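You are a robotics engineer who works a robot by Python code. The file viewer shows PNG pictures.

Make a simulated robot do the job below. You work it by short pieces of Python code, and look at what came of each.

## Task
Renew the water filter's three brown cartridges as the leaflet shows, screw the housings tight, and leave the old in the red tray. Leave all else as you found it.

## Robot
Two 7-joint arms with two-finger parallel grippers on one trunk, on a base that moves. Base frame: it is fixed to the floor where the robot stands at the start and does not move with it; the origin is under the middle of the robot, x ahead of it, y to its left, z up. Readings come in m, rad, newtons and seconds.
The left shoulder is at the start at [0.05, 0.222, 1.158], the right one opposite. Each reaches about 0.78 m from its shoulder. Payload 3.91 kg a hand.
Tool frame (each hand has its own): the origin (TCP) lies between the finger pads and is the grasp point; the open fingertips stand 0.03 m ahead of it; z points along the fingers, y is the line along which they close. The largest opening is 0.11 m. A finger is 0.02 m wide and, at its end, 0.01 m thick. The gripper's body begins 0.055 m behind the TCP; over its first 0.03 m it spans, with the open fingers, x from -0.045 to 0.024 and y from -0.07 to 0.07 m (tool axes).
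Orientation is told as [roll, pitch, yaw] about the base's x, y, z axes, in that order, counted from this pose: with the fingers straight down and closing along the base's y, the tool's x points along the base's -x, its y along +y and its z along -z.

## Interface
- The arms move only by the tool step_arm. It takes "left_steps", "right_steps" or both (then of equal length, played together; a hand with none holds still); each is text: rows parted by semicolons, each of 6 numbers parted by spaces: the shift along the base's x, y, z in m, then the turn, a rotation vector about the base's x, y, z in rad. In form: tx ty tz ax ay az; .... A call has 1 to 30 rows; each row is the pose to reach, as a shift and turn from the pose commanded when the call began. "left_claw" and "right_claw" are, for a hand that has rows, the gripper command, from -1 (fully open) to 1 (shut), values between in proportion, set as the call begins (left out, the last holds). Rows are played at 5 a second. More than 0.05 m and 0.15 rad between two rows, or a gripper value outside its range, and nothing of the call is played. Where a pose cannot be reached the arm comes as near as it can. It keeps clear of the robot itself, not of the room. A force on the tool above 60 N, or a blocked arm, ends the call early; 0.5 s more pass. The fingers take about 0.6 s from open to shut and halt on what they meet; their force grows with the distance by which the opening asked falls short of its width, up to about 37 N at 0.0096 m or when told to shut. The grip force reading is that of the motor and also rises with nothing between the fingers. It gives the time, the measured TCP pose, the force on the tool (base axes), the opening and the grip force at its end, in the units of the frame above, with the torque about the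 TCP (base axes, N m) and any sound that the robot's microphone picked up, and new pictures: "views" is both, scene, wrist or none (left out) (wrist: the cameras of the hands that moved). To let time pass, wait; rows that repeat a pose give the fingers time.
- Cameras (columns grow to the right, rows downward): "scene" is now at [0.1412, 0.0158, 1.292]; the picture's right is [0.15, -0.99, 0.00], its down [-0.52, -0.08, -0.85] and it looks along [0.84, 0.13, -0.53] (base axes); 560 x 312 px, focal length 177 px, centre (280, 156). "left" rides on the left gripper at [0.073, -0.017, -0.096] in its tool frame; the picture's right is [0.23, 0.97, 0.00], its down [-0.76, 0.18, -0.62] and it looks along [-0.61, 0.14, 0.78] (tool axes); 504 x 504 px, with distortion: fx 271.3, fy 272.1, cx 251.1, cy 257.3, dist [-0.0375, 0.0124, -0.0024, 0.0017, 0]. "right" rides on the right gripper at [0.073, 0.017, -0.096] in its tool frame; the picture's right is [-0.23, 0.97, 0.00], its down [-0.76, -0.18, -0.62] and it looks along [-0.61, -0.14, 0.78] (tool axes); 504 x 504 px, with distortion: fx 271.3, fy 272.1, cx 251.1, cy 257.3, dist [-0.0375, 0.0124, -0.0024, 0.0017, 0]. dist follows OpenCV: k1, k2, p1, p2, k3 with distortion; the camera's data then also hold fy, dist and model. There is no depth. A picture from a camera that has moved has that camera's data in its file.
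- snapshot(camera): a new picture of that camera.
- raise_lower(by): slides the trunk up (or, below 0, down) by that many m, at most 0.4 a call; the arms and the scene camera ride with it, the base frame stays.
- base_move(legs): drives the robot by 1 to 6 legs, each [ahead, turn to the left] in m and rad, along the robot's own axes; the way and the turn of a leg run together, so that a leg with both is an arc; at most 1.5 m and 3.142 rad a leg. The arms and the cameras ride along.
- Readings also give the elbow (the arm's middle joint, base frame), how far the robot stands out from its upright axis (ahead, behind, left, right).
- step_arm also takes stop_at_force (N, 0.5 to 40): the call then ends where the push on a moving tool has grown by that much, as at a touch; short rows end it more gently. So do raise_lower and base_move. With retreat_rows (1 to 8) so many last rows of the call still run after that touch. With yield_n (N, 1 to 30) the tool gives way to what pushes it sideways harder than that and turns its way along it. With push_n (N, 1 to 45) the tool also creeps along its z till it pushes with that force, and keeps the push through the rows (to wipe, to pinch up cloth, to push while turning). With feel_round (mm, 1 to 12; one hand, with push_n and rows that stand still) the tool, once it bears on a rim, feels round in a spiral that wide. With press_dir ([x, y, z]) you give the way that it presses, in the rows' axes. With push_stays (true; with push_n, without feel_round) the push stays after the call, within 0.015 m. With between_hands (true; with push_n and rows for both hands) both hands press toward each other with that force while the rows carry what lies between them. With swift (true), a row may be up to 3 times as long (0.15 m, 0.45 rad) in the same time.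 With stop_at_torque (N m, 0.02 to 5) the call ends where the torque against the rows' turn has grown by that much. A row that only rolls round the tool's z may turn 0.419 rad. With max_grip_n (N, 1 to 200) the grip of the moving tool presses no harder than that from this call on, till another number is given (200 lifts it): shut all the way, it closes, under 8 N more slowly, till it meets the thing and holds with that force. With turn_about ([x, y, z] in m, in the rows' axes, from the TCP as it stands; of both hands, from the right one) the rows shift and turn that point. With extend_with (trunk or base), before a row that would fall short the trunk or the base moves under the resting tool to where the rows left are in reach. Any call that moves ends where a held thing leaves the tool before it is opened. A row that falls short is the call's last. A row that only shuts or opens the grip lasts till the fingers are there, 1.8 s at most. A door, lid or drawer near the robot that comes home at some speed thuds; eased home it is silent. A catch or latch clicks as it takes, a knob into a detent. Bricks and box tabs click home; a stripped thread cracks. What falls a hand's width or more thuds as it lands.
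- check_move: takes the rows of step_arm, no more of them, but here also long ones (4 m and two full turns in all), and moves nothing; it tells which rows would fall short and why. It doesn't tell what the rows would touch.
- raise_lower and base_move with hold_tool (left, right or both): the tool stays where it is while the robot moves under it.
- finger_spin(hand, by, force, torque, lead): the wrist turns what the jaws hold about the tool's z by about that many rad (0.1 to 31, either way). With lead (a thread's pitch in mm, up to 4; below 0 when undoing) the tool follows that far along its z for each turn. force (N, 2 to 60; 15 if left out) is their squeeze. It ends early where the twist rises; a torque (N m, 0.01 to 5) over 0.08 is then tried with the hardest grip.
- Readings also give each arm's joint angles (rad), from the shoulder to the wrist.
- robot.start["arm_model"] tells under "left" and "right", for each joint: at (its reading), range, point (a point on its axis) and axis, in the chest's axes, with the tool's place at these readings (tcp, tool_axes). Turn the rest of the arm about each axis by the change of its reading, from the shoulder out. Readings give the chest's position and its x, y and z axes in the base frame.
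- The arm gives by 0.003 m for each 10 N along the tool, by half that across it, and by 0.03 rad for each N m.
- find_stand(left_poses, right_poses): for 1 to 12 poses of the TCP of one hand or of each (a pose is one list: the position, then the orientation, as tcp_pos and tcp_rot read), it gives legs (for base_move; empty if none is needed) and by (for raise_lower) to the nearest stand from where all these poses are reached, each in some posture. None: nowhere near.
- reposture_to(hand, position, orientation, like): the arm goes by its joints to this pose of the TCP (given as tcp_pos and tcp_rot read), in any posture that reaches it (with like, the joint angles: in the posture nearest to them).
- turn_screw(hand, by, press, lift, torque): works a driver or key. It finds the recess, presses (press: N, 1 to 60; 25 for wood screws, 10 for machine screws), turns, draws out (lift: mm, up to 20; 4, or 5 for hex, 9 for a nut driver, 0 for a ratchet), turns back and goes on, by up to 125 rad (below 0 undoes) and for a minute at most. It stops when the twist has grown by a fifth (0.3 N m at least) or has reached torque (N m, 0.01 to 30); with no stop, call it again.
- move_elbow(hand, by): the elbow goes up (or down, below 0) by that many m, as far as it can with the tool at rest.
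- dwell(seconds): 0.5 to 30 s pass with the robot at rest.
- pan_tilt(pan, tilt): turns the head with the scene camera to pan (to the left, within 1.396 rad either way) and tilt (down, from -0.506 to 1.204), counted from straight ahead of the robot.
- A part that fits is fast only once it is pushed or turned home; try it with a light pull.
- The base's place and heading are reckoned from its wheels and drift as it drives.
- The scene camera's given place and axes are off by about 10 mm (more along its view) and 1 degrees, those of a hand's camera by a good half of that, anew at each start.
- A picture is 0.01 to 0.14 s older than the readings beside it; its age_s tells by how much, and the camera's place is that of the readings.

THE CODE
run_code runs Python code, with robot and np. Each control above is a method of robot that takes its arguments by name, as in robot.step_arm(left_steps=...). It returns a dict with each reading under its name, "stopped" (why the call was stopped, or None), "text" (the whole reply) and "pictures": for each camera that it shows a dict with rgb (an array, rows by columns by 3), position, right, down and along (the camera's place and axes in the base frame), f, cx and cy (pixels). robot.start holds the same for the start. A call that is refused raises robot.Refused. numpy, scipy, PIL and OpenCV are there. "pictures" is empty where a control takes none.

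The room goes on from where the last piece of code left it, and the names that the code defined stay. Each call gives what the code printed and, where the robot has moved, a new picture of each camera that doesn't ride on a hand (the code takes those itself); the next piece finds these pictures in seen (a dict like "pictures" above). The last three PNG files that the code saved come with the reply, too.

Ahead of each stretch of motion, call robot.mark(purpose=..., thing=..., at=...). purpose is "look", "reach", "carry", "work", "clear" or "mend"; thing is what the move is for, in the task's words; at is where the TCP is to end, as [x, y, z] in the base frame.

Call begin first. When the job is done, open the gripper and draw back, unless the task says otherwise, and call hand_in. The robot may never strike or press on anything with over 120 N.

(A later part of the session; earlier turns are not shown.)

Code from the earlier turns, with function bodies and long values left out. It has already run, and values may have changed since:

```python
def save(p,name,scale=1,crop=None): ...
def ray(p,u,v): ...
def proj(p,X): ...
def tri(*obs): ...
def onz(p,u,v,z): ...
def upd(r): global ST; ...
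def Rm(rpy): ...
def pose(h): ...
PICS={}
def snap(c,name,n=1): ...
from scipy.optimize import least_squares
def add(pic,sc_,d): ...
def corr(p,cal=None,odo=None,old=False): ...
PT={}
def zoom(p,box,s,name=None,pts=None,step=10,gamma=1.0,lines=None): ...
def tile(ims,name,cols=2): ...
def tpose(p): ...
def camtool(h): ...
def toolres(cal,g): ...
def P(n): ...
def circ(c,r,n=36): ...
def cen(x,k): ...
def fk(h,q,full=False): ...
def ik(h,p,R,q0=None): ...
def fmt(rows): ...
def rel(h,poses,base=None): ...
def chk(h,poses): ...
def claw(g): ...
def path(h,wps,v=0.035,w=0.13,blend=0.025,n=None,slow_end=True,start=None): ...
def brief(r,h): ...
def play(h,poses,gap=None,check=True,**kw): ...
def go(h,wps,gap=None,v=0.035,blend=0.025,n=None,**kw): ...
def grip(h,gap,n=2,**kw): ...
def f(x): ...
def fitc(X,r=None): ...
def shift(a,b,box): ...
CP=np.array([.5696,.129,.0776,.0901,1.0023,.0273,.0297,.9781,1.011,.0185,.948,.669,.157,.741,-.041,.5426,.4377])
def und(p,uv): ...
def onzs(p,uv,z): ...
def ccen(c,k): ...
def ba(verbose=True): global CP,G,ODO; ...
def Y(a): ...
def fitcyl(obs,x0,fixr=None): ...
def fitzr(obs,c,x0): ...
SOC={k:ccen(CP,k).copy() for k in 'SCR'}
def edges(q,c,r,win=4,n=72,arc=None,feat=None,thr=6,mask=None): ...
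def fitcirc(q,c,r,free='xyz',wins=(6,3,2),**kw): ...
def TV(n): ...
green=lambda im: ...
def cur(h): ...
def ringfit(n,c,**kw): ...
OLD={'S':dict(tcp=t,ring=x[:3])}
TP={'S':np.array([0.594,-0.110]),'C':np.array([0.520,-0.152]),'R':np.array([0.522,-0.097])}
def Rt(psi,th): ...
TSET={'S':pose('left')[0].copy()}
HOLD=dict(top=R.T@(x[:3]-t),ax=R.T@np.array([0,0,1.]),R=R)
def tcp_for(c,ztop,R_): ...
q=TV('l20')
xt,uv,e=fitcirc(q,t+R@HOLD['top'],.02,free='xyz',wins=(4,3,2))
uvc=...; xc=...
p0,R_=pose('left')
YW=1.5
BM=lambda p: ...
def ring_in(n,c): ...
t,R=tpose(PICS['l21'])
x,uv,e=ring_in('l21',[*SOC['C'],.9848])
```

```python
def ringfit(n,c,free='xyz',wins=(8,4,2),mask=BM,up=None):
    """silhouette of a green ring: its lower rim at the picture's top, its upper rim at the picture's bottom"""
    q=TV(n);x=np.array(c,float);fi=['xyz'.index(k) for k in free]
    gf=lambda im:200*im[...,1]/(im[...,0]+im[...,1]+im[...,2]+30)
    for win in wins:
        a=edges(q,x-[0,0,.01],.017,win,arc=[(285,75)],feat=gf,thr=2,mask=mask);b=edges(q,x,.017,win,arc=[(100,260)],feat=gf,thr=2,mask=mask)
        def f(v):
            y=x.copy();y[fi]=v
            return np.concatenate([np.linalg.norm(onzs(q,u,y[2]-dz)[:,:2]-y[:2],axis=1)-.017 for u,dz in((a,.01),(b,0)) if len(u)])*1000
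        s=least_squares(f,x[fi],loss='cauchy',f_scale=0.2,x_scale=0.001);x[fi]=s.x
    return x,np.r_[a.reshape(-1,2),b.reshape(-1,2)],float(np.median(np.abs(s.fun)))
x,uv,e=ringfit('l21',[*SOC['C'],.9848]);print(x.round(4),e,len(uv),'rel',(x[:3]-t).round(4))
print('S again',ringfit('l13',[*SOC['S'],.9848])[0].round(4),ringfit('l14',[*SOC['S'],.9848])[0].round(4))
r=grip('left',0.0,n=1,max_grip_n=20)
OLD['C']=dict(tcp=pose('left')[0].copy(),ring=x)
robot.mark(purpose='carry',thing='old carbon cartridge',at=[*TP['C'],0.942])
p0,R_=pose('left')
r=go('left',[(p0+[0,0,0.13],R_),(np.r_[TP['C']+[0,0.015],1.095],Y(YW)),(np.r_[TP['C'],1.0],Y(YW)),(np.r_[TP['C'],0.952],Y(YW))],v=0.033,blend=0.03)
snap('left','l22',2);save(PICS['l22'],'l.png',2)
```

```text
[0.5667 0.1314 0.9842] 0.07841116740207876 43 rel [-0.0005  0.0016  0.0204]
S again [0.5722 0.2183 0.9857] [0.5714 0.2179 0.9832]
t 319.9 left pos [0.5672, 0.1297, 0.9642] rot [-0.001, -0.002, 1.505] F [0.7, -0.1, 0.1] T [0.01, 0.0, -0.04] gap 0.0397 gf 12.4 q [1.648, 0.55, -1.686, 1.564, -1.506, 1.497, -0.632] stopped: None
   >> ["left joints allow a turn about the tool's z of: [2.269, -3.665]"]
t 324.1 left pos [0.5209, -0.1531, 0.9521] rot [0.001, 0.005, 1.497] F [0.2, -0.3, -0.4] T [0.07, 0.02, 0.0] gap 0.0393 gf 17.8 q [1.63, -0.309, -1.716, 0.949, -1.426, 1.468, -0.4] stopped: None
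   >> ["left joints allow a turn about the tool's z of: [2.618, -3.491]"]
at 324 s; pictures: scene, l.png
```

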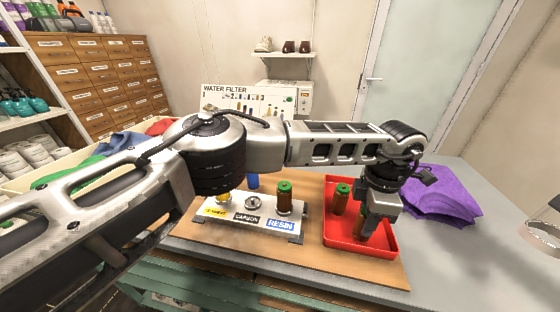

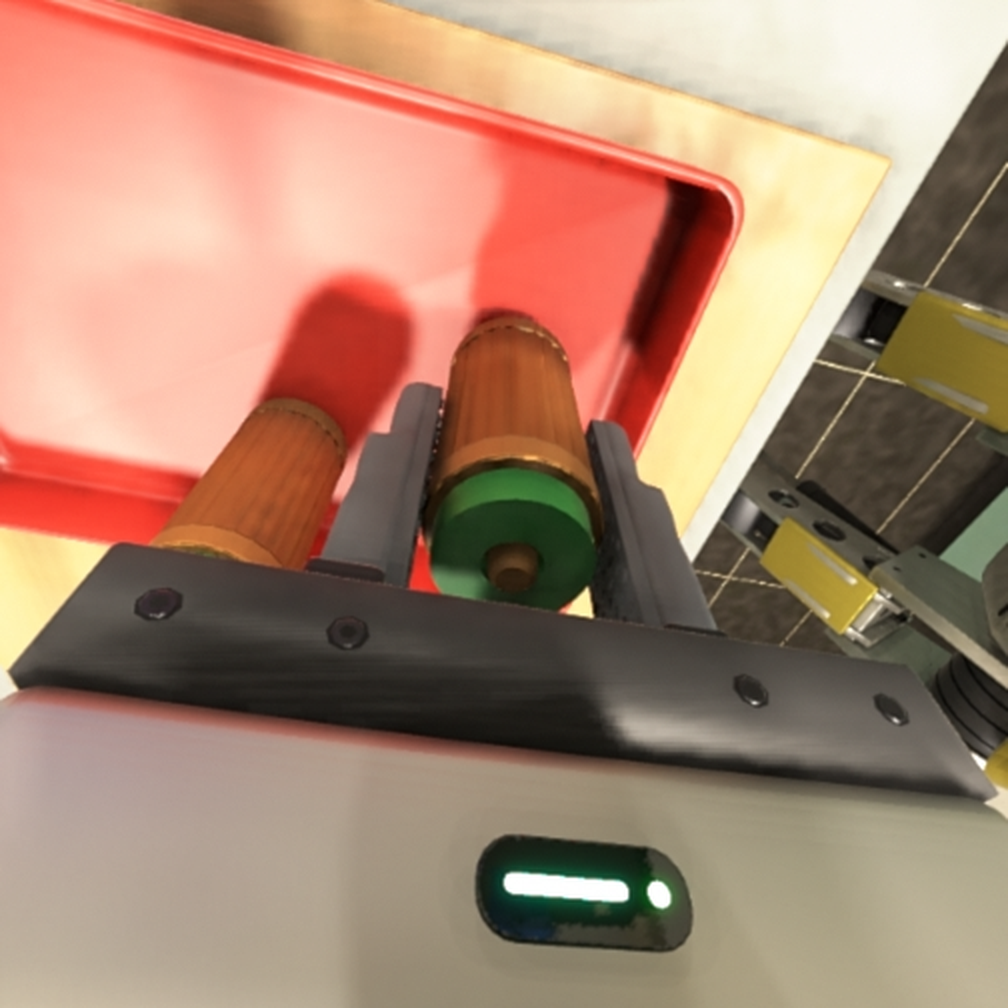

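```python
def setdown(h,dmax=0.018,f=2.5):
    p0,R_=pose(h);return play(h,[(p0-[0,0,d],R_) for d in np.arange(0.003,dmax+1e-4,0.003)],stop_at_force=f,check=False)
r=setdown('left')
TSET['C']=pose('left')[0].copy()
p0,R_=pose('left')
robot.mark(purpose='clear',thing='old carbon cartridge',at=(p0+[0,0,0.07]).tolist())
r=play('left',[(p0,R_)],gap=0.056,check=False)
SOC['R']=np.array([0.5601,0.0388])
robot.mark(purpose='reach',thing='old resin cartridge',at=[*SOC['R'],0.965])
r=go('left',[(p0+[0,0,0.095],R_),(np.r_[SOC['R'],1.06],Y(YW)),(np.r_[SOC['R'],0.965],Y(YW))],v=0.033,blend=0.025)
snap('left','l23',3);t,R=tpose(PICS['l23'])
x,uv,e=ringfit('l23',[*SOC['R'],.9848]);print(x.round(4),e,len(uv),'rel',(x[:3]-t).round(4))
zoom(PICS['l23'],(0,0,504,330),3,'a.png',pts=uv)
```

```text
t 325.7 left pos [0.5215, -0.1539, 0.9422] rot [-0.001, 0.005, 1.496] F [-0.1, 0.2, -0.2] T [0.0, 0.02, -0.01] gap 0.0393 gf 18.1 q [1.613, -0.311, -1.73, 0.948, -1.436, 1.452, -0.4] stopped: stopped in row 5 (left hand): the force on the tool changed by as much as was asked; the commanded pose now lies on the row's line, as far along as the tool got
   >> ["left joints allow a turn about the tool's z of: [2.618, -3.491]", "stopped in row 5 (left hand): the force on the tool changed by as much as was asked; the commanded pose now lies on the row's line, as far along as the tool got"]
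t 326.2 left pos [0.5216, -0.1539, 0.9421] rot [-0.001, 0.005, 1.496] F [-0.8, -0.5, -0.9] T [-0.01, -0.03, 0.05] gap 0.0556 gf 0.0 q [1.613, -0.311, -1.73, 0.946, -1.436, 1.452, -0.4] stopped: None
   >> ["left joints allow a turn about the tool's z of: [2.618, -3.491]"]
t 329.4 left pos [0.56, 0.0418, 0.9651] rot [-0.001, -0.003, 1.495] F [-0.1, -0.2, -0.1] T [0.04, -0.01, 0.02] gap 0.0556 gf 0.0 q [1.655, 0.304, -1.686, 1.454, -1.484, 1.494, -0.504] stopped: None
   >> ["left joints allow a turn about the tool's z of: [2.443, -3.491]"]
[0.5594 0.0434 0.9848] 0.086003432577475 45 rel [-0.0006  0.0016  0.0197]
at 329 s; pictures: scene, a.png
```

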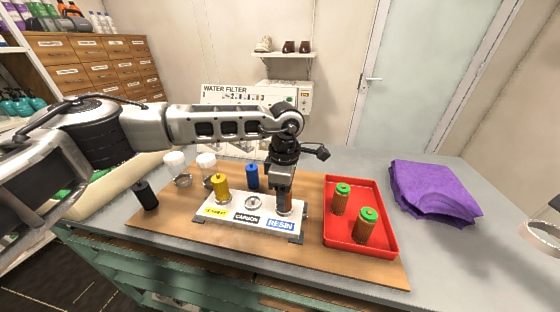

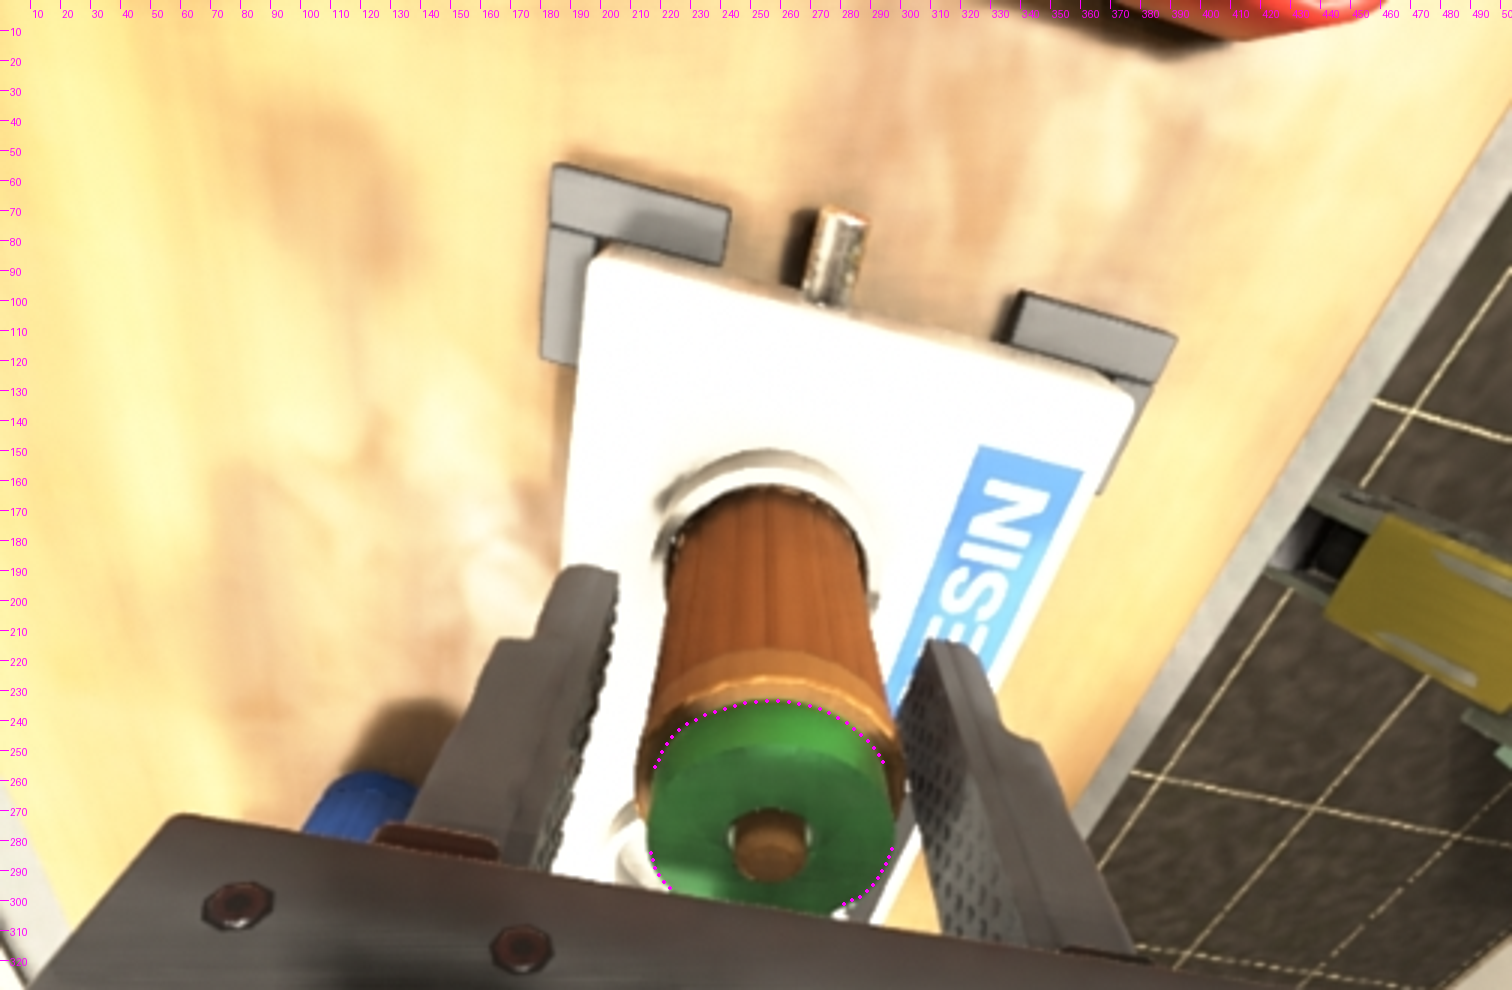

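```python
r=grip('left',0.0,n=1,max_grip_n=20)
OLD['R']=dict(tcp=pose('left')[0].copy(),ring=x)
TP['R']=np.array([0.521,-0.098])
robot.mark(purpose='carry',thing='old resin cartridge',at=[*TP['R'],0.942])
p0,R_=pose('left')
r=go('left',[(p0+[0,0,0.07],R_),(np.r_[TP['R'],1.035],Y(YW)),(np.r_[TP['R'],0.952],Y(YW))],v=0.028,blend=0.022)
snap('left','l24',2);save(PICS['l24'],'l.png',2)
r=setdown('left')
TSET['R']=pose('left')[0].copy()
```

```text
t 330.6 left pos [0.5601, 0.0418, 0.9651] rot [0.0, -0.005, 1.506] F [1.0, 0.5, 0.1] T [-0.03, 0.02, -0.02] gap 0.0397 gf 18.5 q [1.655, 0.304, -1.686, 1.454, -1.484, 1.494, -0.497] stopped: None
   >> ["left joints allow a turn about the tool's z of: [2.443, -3.491]"]
t 333.6 left pos [0.5197, -0.0995, 0.9522] rot [-0.001, 0.003, 1.495] F [0.1, 0.1, -1.1] T [0.01, 0.02, -0.03] gap 0.0397 gf 17.7 q [1.642, -0.101, -1.705, 1.22, -1.454, 1.459, -0.335] stopped: None
   >> ["left joints allow a turn about the tool's z of: [2.618, -3.316]"]
t 335.1 left pos [0.5205, -0.1002, 0.9418] rot [-0.001, 0.001, 1.495] F [0.2, 0.0, -0.2] T [0.01, 0.01, 0.0] gap 0.0397 gf 18.0 q [1.627, -0.105, -1.717, 1.216, -1.466, 1.445, -0.337] stopped: stopped in row 5 (left hand): the force on the tool changed by as much as was asked; the commanded pose now lies on the row's line, as far along as the tool got
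   >> ["left joints allow a turn about the tool's z of: [2.618, -3.316]", "stopped in row 5 (left hand): the force on the tool changed by as much as was asked; the commanded pose now lies on the row's line, as far along as the tool got"]
at 335 s; pictures: scene, l.png
```

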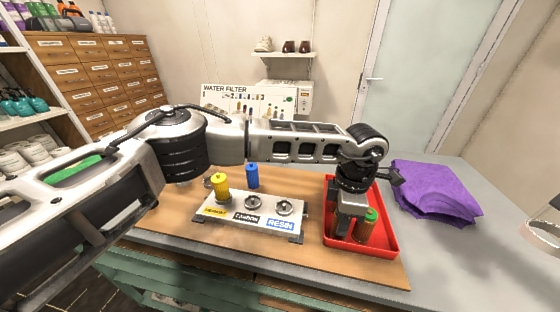

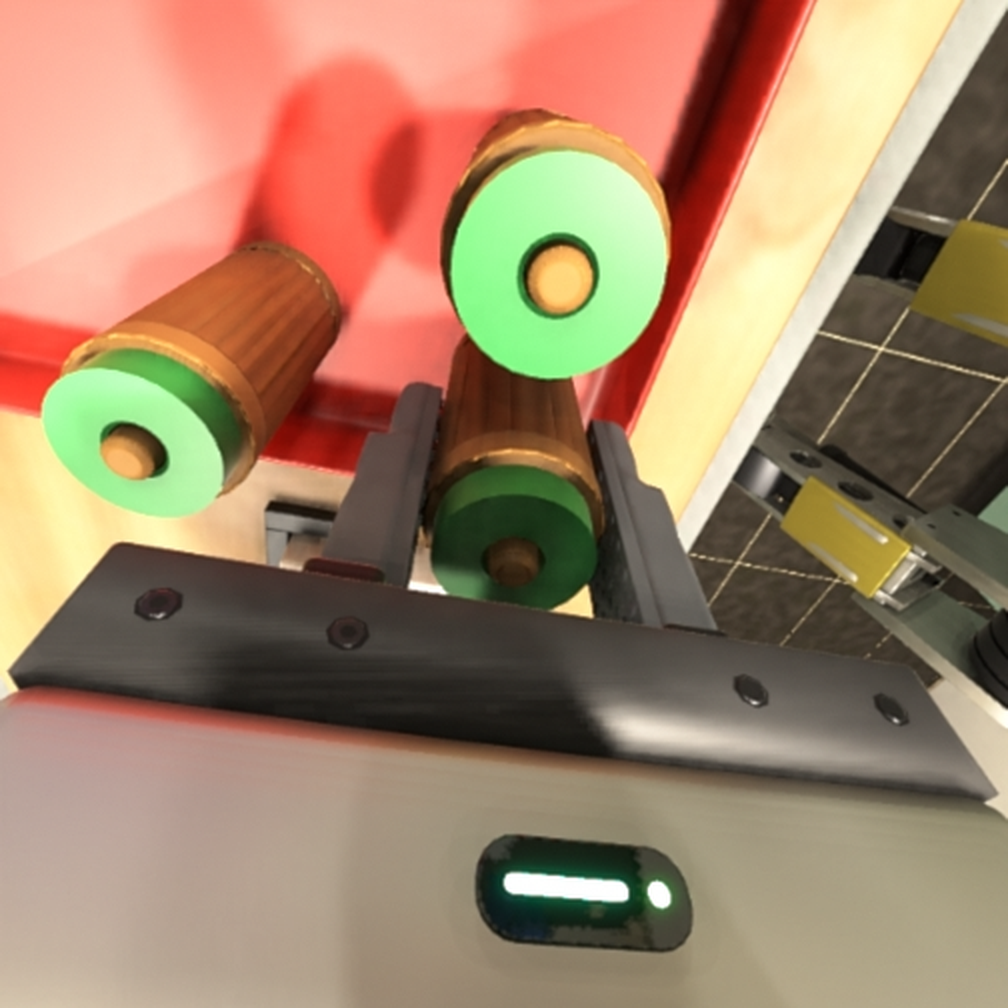

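```python
p0,R_=pose('left');Bc=ccen(CP,'B').copy()
robot.mark(purpose='clear',thing='old resin cartridge',at=(p0+[0,0,0.07]).tolist())
r=play('left',[(p0,R_)],gap=0.054,check=False)
robot.mark(purpose='reach',thing='blue cartridge',at=[*Bc,0.9385])
r=go('left',[(p0+[0,0,0.095],R_),(np.r_[Bc,1.04],Y(YW)),(np.r_[Bc,0.9385],Y(YW))],v=0.033,blend=0.025)
snap('left','l25',3);t,R=tpose(PICS['l25'])
x,uv,e=fitcirc(TV('l25'),[*Bc,.9484],.02,free='xyz',wins=(8,4,2),arc=[(90,270)],mask=BM);print(x.round(4),e,len(uv),'rel',(x[:3]-t).round(4))
zoom(PICS['l25'],(100,100,400,330),4,'a.png',pts=uv)
```

```text
t 335.8 left pos [0.5205, -0.1001, 0.9417] rot [-0.001, 0.001, 1.495] F [-0.6, -0.9, 0.4] T [0.02, 0.02, 0.01] gap 0.0537 gf 0.1 q [1.627, -0.105, -1.717, 1.216, -1.466, 1.445, -0.337] stopped: None
   >> ["left joints allow a turn about the tool's z of: [2.618, -3.316]"]
t 339.5 left pos [0.6667, 0.1561, 0.939] rot [-0.001, 0.001, 1.495] F [-0.9, 1.1, 0.6] T [0.01, 0.01, -0.02] gap 0.0537 gf 0.1 q [1.574, 0.347, -1.676, 0.96, -1.506, 1.487, -1.038] stopped: None
   >> ["left joints allow a turn about the tool's z of: [1.92, -4.014]"]
[0.6674 0.1576 0.9481 0.02  ] 0.07880956954269165 38 rel [0.0007 0.0015 0.0091]
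at 340 s; pictures: scene, a.png
```

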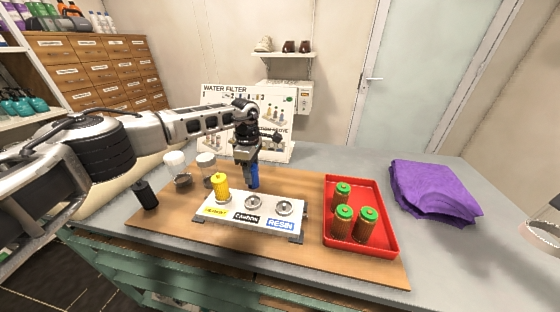

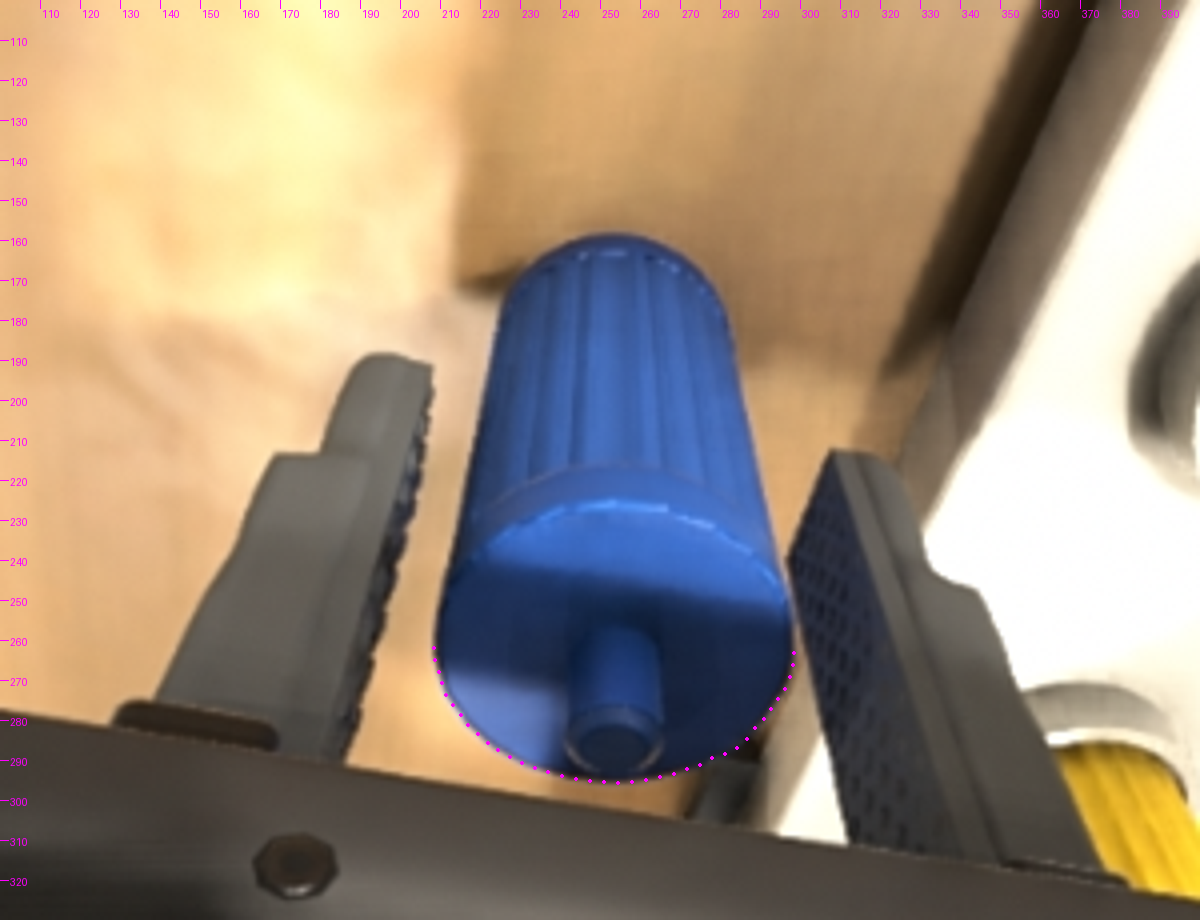

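```python
r=grip('left',0.0,n=1,max_grip_n=22)
tg=OLD['R']['tcp'].copy()
robot.mark(purpose='carry',thing='blue cartridge',at=tg.tolist())
p0,R_=pose('left')
r=go('left',[(p0+[0,0,0.085],R_),(np.r_[tg[:2],1.03],Y(YW)),(np.r_[tg[:2],0.995],Y(YW))],v=0.028,blend=0.022)
def align(n,c):
    q=TV(n);t,R=tpose(PICS[n])
    xt,uv,e=fitcirc(q,[*(t[:2]+[0,.0015]),t[2]+.009],.02,free='xyz',wins=(6,3,2),arc=[(90,270)],mask=BM)
    xb,uvb,e2=fitcirc(q,xt[:3]-[0,0,.08],.02,free='xy',wins=(3,2),arc=[(300,60)])
    xs,uvs,e3=fitcirc(q,[*c,.895],.0238,free='xy',wins=(4,2),arc=[(305,55)],thr=2)
    print('top',xt.round(4),round(e,2),'bottom',xb.round(4),round(e2,2),'socket',xs.round(4),round(e3,2))
    zoom(PICS[n],(180,105,330,310),6,'a.png',pts=np.r_[uv,uvb,uvs],gamma=1.5);return xt,xb,xs
snap('left','l26',3);align('l26',OLD['R']['ring'][:2])
print('ref socket with old one',fitcirc(TV('l23'),[*OLD['R']['ring'][:2],.895],.0238,free='xy',wins=(4,2),arc=[(305,55)],thr=2)[0].round(4),OLD['R'])
```

```text
t 340.5 left pos [0.6667, 0.156, 0.9391] rot [0.0, 0.002, 1.503] F [0.4, -0.9, 0.2] T [-0.01, 0.02, 0.02] gap 0.0393 gf 21.8 q [1.574, 0.347, -1.677, 0.958, -1.506, 1.487, -1.031] stopped: None
   >> ["left joints allow a turn about the tool's z of: [1.92, -4.014]"]
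t 343.3 left pos [0.5611, 0.0422, 0.9959] rot [-0.002, 0.0, 1.497] F [0.6, -0.8, -0.6] T [0.01, 0.04, -0.02] gap 0.0393 gf 21.4 q [1.709, 0.314, -1.653, 1.456, -1.438, 1.546, -0.513] stopped: None
   >> ["left joints allow a turn about the tool's z of: [2.443, -3.491]"]
top [0.5608 0.044  1.0054 0.02  ] 0.1 bottom [0.5616 0.044  0.9254 0.02  ] 0.06 socket [0.5604 0.0454 0.895  0.0238] 0.14
ref socket with old one [0.5598 0.0412 0.895  0.0238] {'tcp': array([0.5601, 0.0418, 0.9651]), 'ring': array([0.55936291, 0.0433954 , 0.98479889])}
at 343 s; pictures: scene, a.png
```

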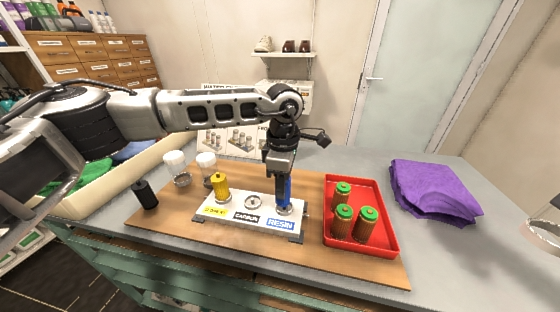

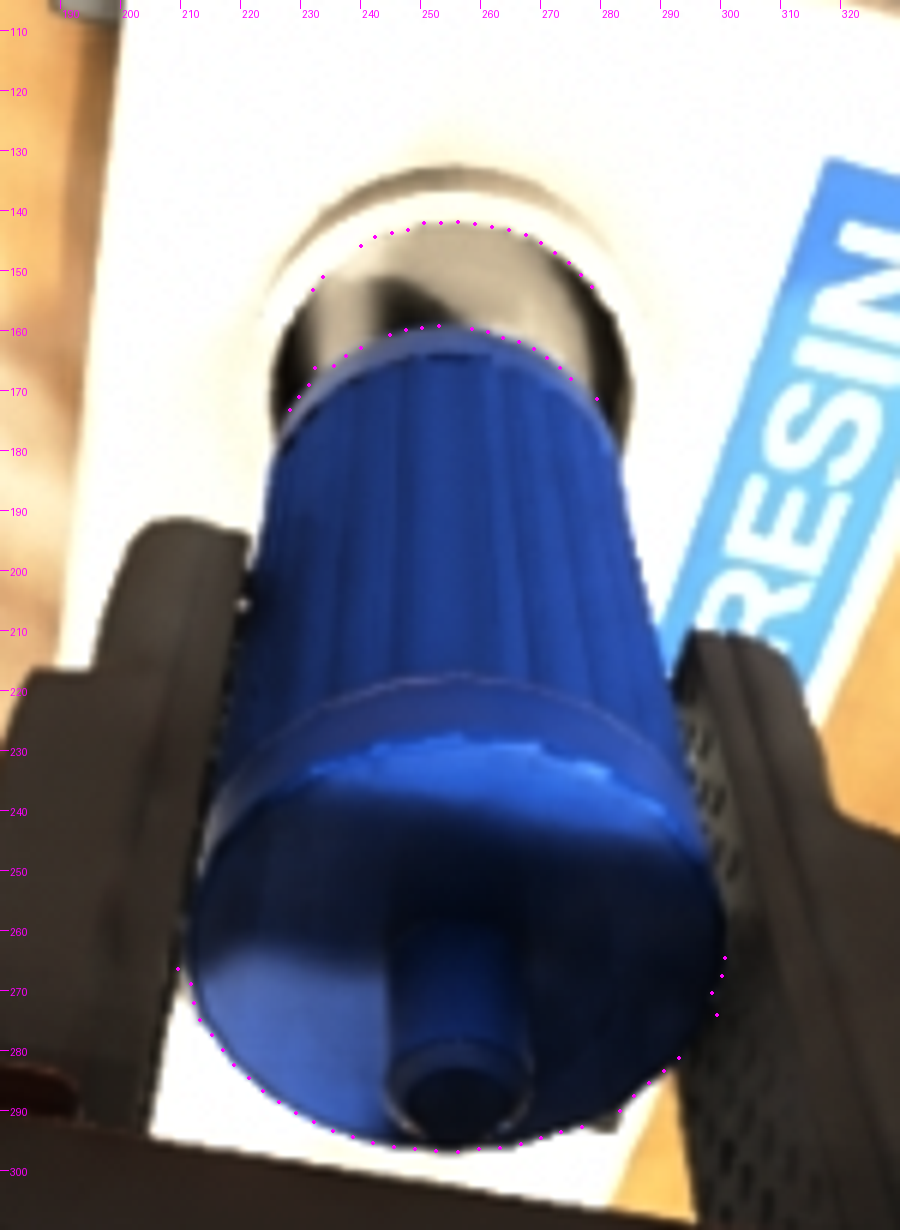

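```python
q=TV('l26')
xs,uvs,e3=fitcirc(q,[.5604,.040,.9035],.0212,free='xyr',wins=(4,2),arc=[(265,95)],thr=2);print('inner',xs.round(4),e3)
xo,uvo,e3=fitcirc(q,[.5604,.039,.895],.0238,free='xy',wins=(2,2),arc=[(305,55)],thr=2);print('outer',xo.round(4),e3)
for n in ('l23',):
    print(n,fitcirc(TV(n),[.5598,.041,.9035],xs[3],free='xy',wins=(3,2),arc=[(300,60)],thr=2)[0].round(4))
    print('old bottom in l24',fitcirc(TV('l22'),[.5209,-.152,.8825],.02,free='xy',wins=(4,2),arc=[(300,60)],thr=2)[0].round(4),tpose(PICS['l22'])[0])
for n in ('l23','l26','l21'):
    uv={'l23':[(979/3,445/3),(1083/3,471/3)],'l26':[(317.5,130.8)],'l21':[(60+798/3,60+270/3),(60+841/3,60+162/3)]}[n]
    print(n,onzs(TV(n),uv,.8955).round(4))
print(PT['RFR'],PT['RNR'],PT['CFR'],PT['RFL'])
zoom(PICS['l26'],(200,115,330,200),9,'a.png',pts=np.r_[uvs,uvo],gamma=1.5)
```

```text
inner [0.561  0.0412 0.9035 0.0219] 0.07651704511993374
outer [0.5614 0.039  0.895  0.0238] 0.12213553661747506
l23 [0.5608 0.0404 0.9035 0.0219]
old bottom in l24 [ 0.5205 -0.1525  0.8825  0.02  ] [ 0.5209 -0.1531  0.9521]
l23 [[0.5205 0.0105 0.8955]
 [0.4974 0.0123 0.8955]]
l26 [[0.5223 0.0078 0.8955]]
l21 [[0.5283 0.0982 0.8955]
 [0.5265 0.0777 0.8955]]
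[0.52135526 0.00736213 0.89622735] [0.49821104 0.00950899 0.89612903] [0.52839838 0.09685132 0.89615811] [0.52670691 0.0767017  0.8962066 ]
at 343 s; pictures: a.png
```

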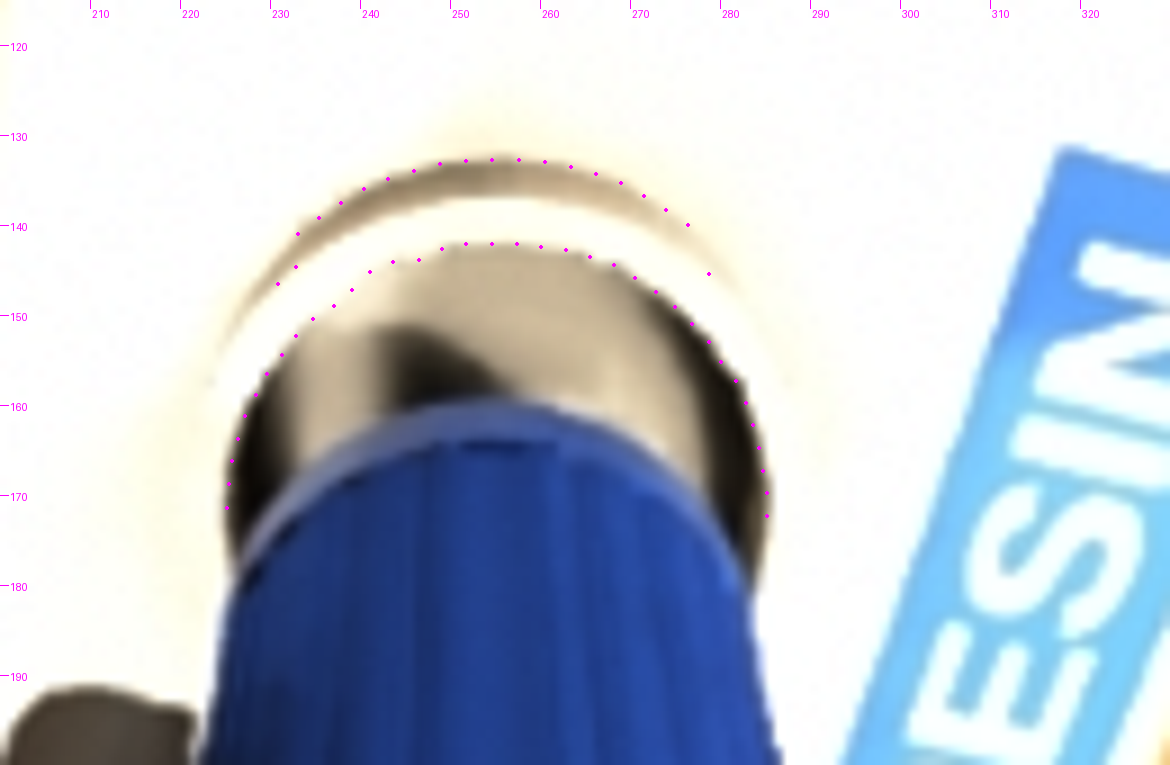

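```python
p0,R_=pose('left')
robot.mark(purpose='work',thing='blue cartridge',at=(p0+[0,-0.0025,-0.031]).tolist())
r=play('left',[(p0+[-0.0002,-0.0025,-d],R_) for d in np.arange(0.004,0.0401,0.004)],stop_at_force=6)
snap('left','l27',2);align('l27',[.561,.0392])
```

```text
t 345.8 left pos [0.5593, 0.0402, 0.9652] rot [-0.002, 0.0, 1.497] F [-0.3, -0.7, 1.0] T [-0.05, 0.01, -0.02] gap 0.0393 gf 21.6 q [1.658, 0.305, -1.681, 1.456, -1.48, 1.497, -0.504] stopped: stopped in row 10 (left hand): the force on the tool changed by as much as was asked; the commanded pose now lies on the row's line, as far along as the tool got
   >> ["left joints allow a turn about the tool's z of: [2.443, -3.491]", "stopped in row 10 (left hand): the force on the tool changed by as much as was asked; the commanded pose now lies on the row's line, as far along as the tool got"]
top [0.5589 0.0436 0.9734 0.02  ] 0.08 bottom [0.5589 0.0441 0.8934 0.02  ] 0.27 socket [0.5599 0.0403 0.895  0.0238] 0.13
at 346 s; pictures: scene, a.png
```

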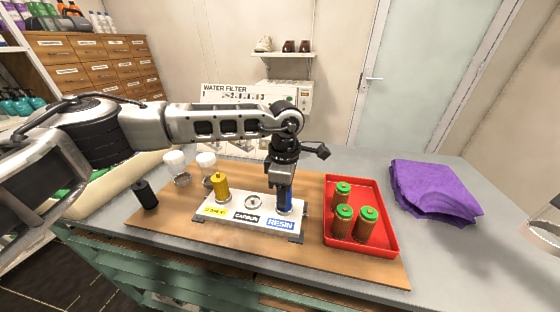

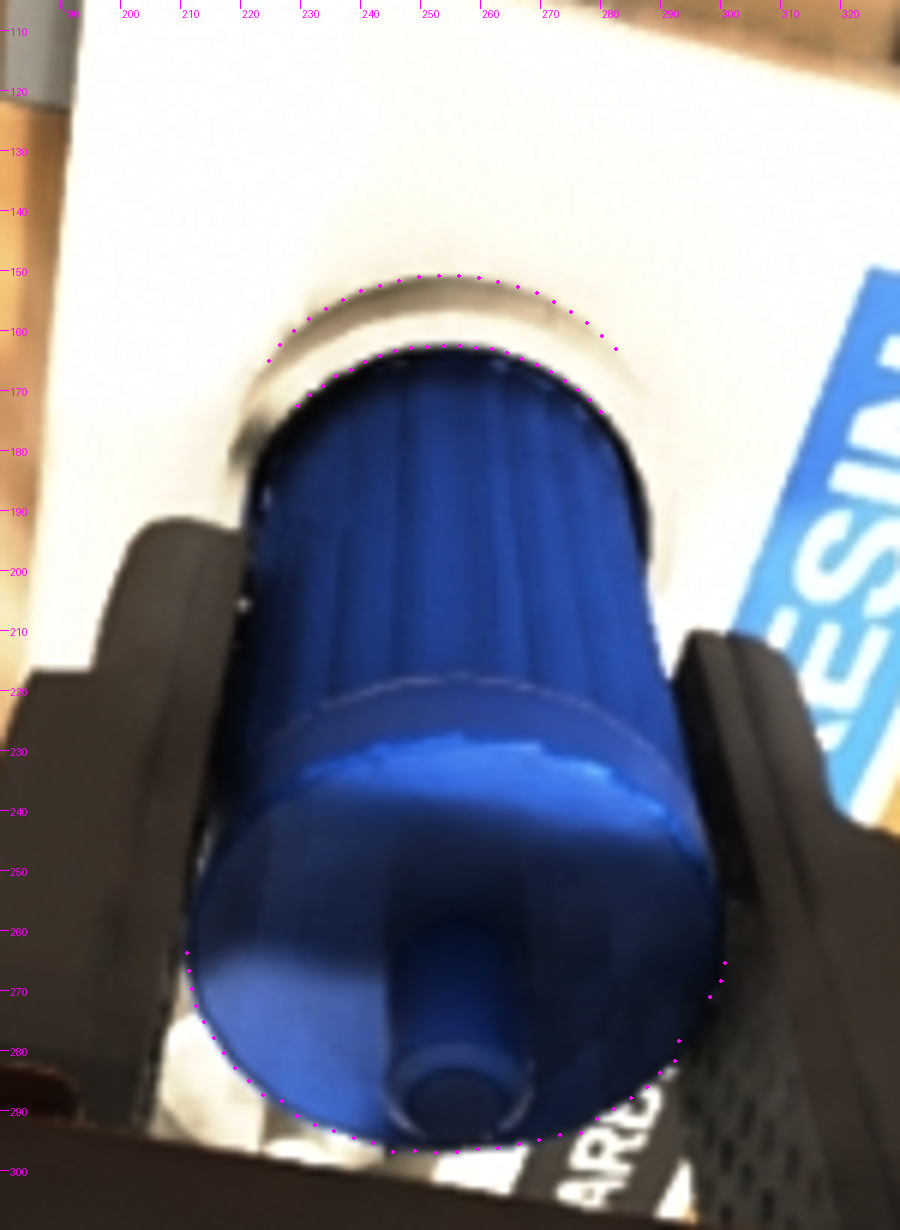

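```python
p0,R_=pose('left');Kc=ccen(CP,'K').copy()
robot.mark(purpose='clear',thing='blue cartridge',at=(p0+[0,0,0.07]).tolist())
r=play('left',[(p0,R_)],gap=0.06,check=False)
robot.mark(purpose='reach',thing='black cartridge',at=[*Kc,0.9385])
r=go('left',[(p0+[0,0,0.09],R_),(np.r_[Kc,1.045],Y(YW)),(np.r_[Kc,0.9385],Y(YW))],v=0.035,blend=0.025)
snap('left','l28',3);t,R=tpose(PICS['l28'])
x,uv,e=fitcirc(TV('l28'),[*Kc,.9484],.02,free='xyz',wins=(8,4,2),arc=[(90,270)],mask=BM);print(x.round(4),e,len(uv),'rel',(x[:3]-t).round(4))
zoom(PICS['l28'],(100,100,400,330),4,'a.png',pts=uv,gamma=0.7)
```

```text
t 346.3 left pos [0.5592, 0.0401, 0.9633] rot [0.0, 0.0, 1.497] F [-0.4, 0.5, -0.7] T [-0.04, 0.01, 0.03] gap 0.0604 gf 0.0 q [1.658, 0.307, -1.681, 1.457, -1.48, 1.497, -0.504] stopped: None
   >> ["left joints allow a turn about the tool's z of: [2.443, -3.491]"]
t 350.4 left pos [0.5422, 0.4378, 0.9393] rot [0.0, 0.001, 1.506] F [0.5, -0.7, -0.7] T [0.04, 0.0, 0.03] gap 0.0604 gf 0.0 q [1.614, 1.197, -1.693, 1.463, -1.546, 1.496, -1.375] stopped: None
   >> ["left joints allow a turn about the tool's z of: [1.571, -4.363]"]
[0.5414 0.4401 0.9459 0.02  ] 0.05453647361246608 39 rel [-0.0008  0.0023  0.0066]
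at 350 s; pictures: scene, a.png
```

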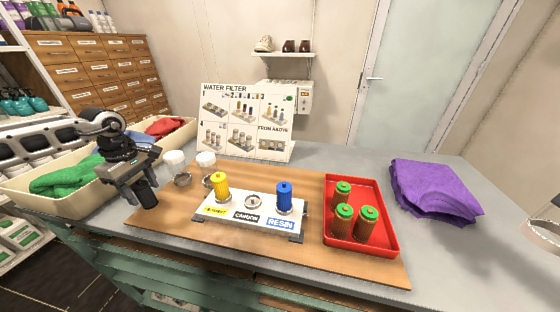

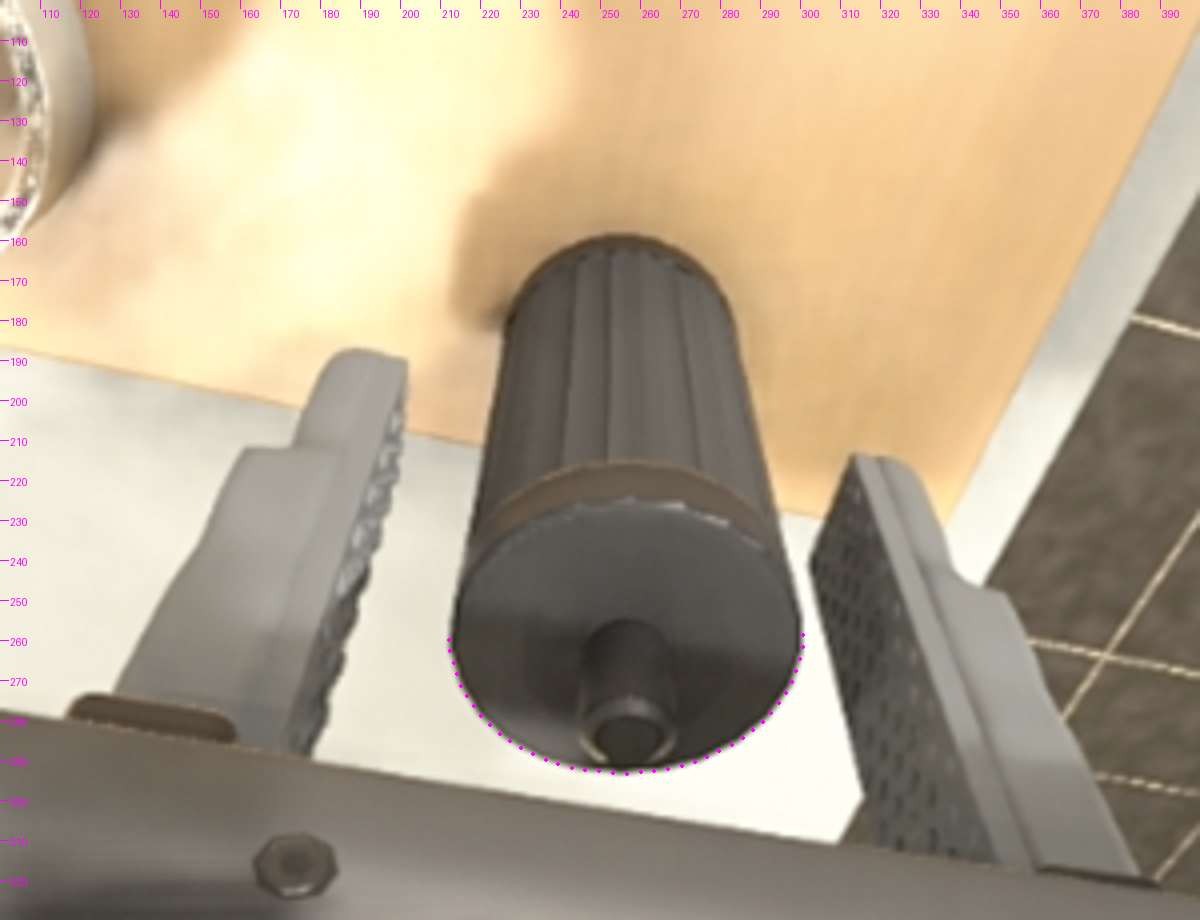

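```python
r=grip('left',0.0,n=1,max_grip_n=22)
tg=np.array([0.5668,0.1295,0.965])
robot.mark(purpose='carry',thing='black cartridge',at=tg.tolist())
p0,R_=pose('left')
r=go('left',[(p0+[0,0,0.05],R_),([0.55,0.33,1.09],Y(YW)),(np.r_[tg[:2],1.09],Y(YW)),(np.r_[tg[:2],0.996],Y(YW))],v=0.032,blend=0.025)
def align(n,c):
    q=TV(n);t,R=tpose(PICS[n])
    xt,uv,e=fitcirc(q,[*(t[:2]+[0,.0015]),t[2]+.009],.02,free='xyz',wins=(6,3,2),arc=[(90,270)],mask=BM)
    xb,uvb,e2=fitcirc(q,xt[:3]-[0,0,.08],.02,free='xy',wins=(3,2),arc=[(300,60)])
    xs,uvs,e3=fitcirc(q,[*c,.9035],.0219,free='xy',wins=(4,2),arc=[(265,95)],thr=2)
    xo,uvo,e4=fitcirc(q,[*(xs[:2]-[0,.002]),.895],.0238,free='xy',wins=(2,2),arc=[(305,55)],thr=2)
    print('top',xt.round(4),round(e,2),'bottom',xb.round(4),round(e2,2),'inner',xs.round(4),round(e3,2),'outer',xo.round(4),round(e4,2))
    zoom(PICS[n],(180,105,330,310),6,'a.png',pts=np.r_[uv,uvb,uvs,uvo],gamma=1.0);return xt,xb,xs
snap('left','l29',3);align('l29',[0.5672,0.130])
```

```text
t 351.6 left pos [0.5419, 0.4378, 0.9393] rot [0.0, 0.001, 1.506] F [0.1, -0.6, -0.3] T [-0.02, -0.03, -0.01] gap 0.0395 gf 21.8 q [1.614, 1.199, -1.691, 1.464, -1.546, 1.494, -1.374] stopped: None
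   >> ["left joints allow a turn about the tool's z of: [1.571, -4.363]"]
t 355.6 left pos [0.5683, 0.1274, 0.9975] rot [0.001, 0.0, 1.496] F [0.0, 0.0, -1.3] T [0.01, 0.0, -0.02] gap 0.0395 gf 22.2 q [1.702, 0.545, -1.635, 1.552, -1.459, 1.576, -0.642] stopped: None
   >> ["left joints allow a turn about the tool's z of: [2.269, -3.665]"]
top [0.5681 0.1299 1.0049 0.02  ] 0.08 bottom [0.5682 0.1294 0.9249 0.02  ] 0.12 inner [0.5679 0.1317 0.9035 0.0219] 0.07 outer [0.5681 0.1294 0.895  0.0238] 0.06
at 356 s; pictures: scene, a.png
```

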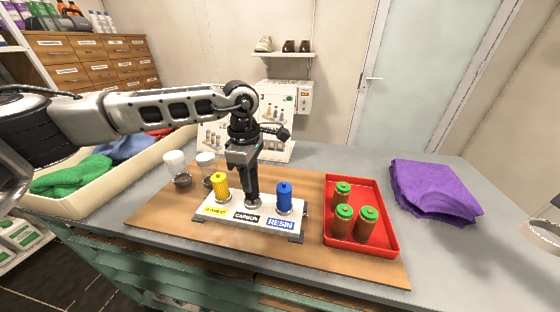

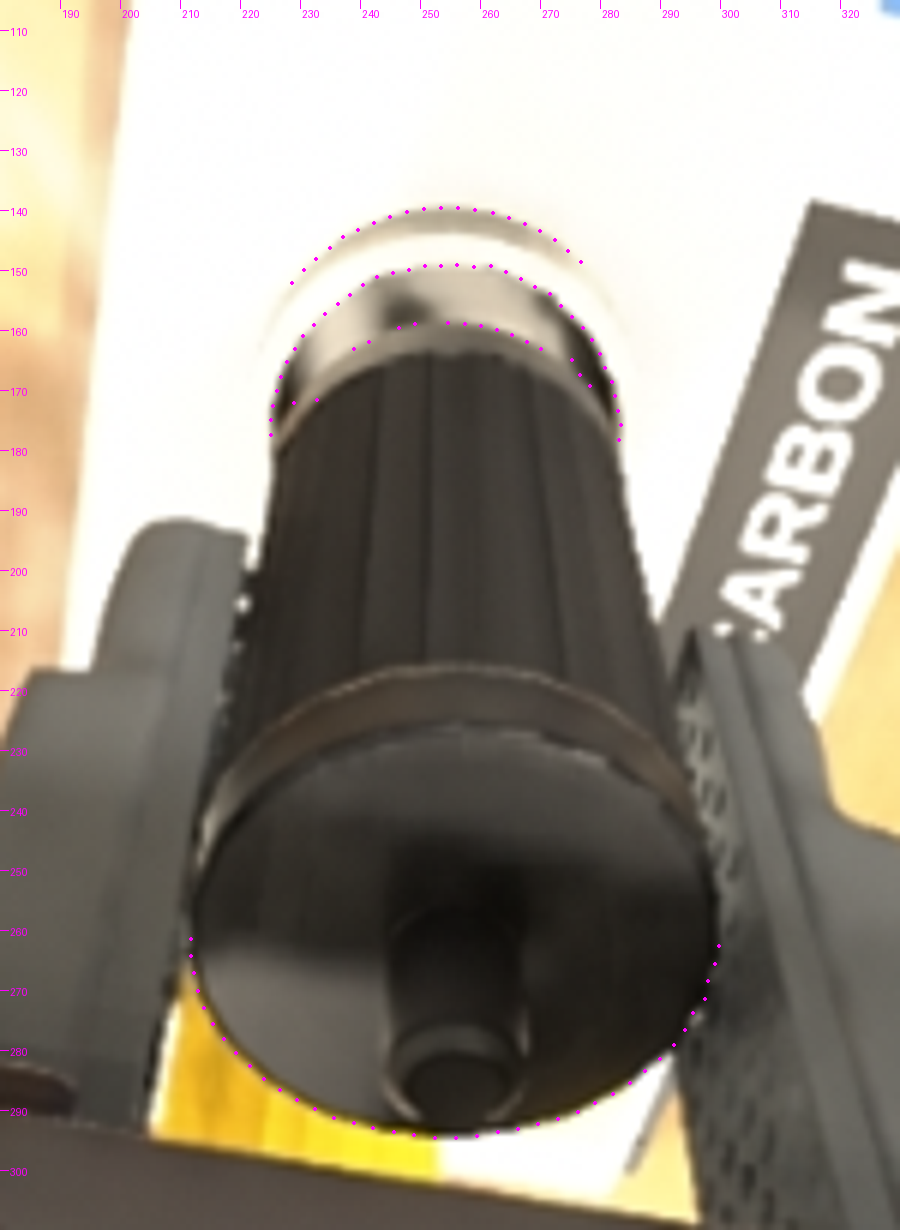

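```python
p0,R_=pose('left')
robot.mark(purpose='work',thing='black cartridge',at=(p0+[0,0.002,-0.031]).tolist())
r=play('left',[(p0+[-0.0002,0.002,-d],R_) for d in np.arange(0.004,0.0401,0.004)],stop_at_force=6)
snap('left','l30',2);align('l30',[0.5675,0.131])
```

```text
t 358.1 left pos [0.5675, 0.1281, 0.9675] rot [0.001, 0.0, 1.496] F [-1.5, -0.3, 0.6] T [0.02, 0.06, -0.01] gap 0.0395 gf 22.2 q [1.648, 0.552, -1.658, 1.56, -1.504, 1.525, -0.642] stopped: stopped in row 10 (left hand): the force on the tool changed by as much as was asked; the commanded pose now lies on the row's line, as far along as the tool got
   >> ["left joints allow a turn about the tool's z of: [2.269, -3.665]", "stopped in row 10 (left hand): the force on the tool changed by as much as was asked; the commanded pose now lies on the row's line, as far along as the tool got"]
top [0.5672 0.1306 0.9749 0.02  ] 0.09 bottom [0.5667 0.1319 0.8949 0.02  ] 0.24 inner [0.567  0.1311 0.9035 0.0219] 0.06 outer [0.5675 0.1286 0.895  0.0238] 0.1
at 358 s; pictures: scene, a.png
```

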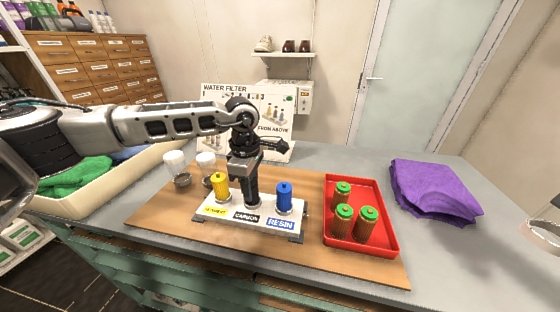

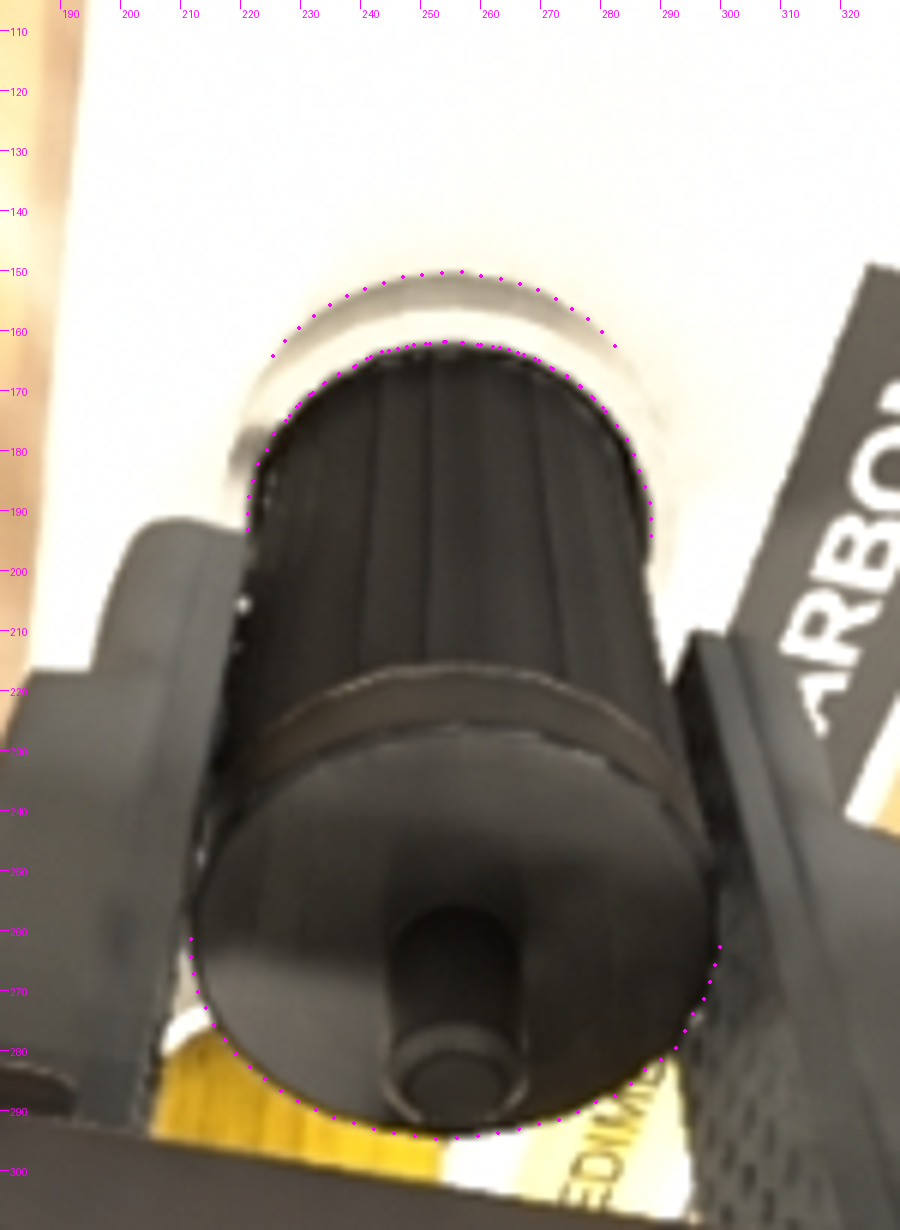

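```python
NEW={'C':pose('left')[0].copy()}
p0,R_=pose('left')
robot.mark(purpose='clear',thing='black cartridge',at=(p0+[0,0,0.07]).tolist())
r=play('left',[(p0,R_)],gap=0.054,check=False)
c=TSET['S'][:2]
robot.mark(purpose='reach',thing='green ring of the sediment stage',at=[*c,0.986])
r=go('left',[(p0+[0,0,0.085],R_),(np.r_[c+[-0.004,0.004],1.05],Y(YW)),(np.r_[c,0.986],Y(YW))],v=0.033,blend=0.025)
snap('left','l31',3);t,R=tpose(PICS['l31'])
x,uv,e=ringfit('l31',[*(c+[0,.002]),.9627]);print(x.round(4),e,len(uv),'rel',(x[:3]-t).round(4))
zoom(PICS['l31'],(160,130,350,280),6,'a.png',pts=uv)
```

```text
t 358.7 left pos [0.5676, 0.1281, 0.9674] rot [0.001, 0.0, 1.496] F [0.0, 0.1, 0.2] T [-0.03, 0.03, 0.02] gap 0.0541 gf 0.0 q [1.648, 0.55, -1.658, 1.559, -1.504, 1.525, -0.642] stopped: None
   >> ["left joints allow a turn about the tool's z of: [2.269, -3.665]"]
t 361.9 left pos [0.5945, -0.1076, 0.9843] rot [0.001, 0.0, 1.496] F [0.5, 0.1, -0.6] T [-0.05, 0.03, 0.0] gap 0.0541 gf 0.0 q [1.646, -0.302, -1.63, 0.648, -1.461, 1.581, -0.696] stopped: None
   >> ["left joints allow a turn about the tool's z of: [2.269, -3.665]"]
[ 0.597  -0.1079  0.9614] 0.09052669179891379 63 rel [ 0.0025 -0.0003 -0.0229]
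at 362 s; pictures: scene, a.png
```

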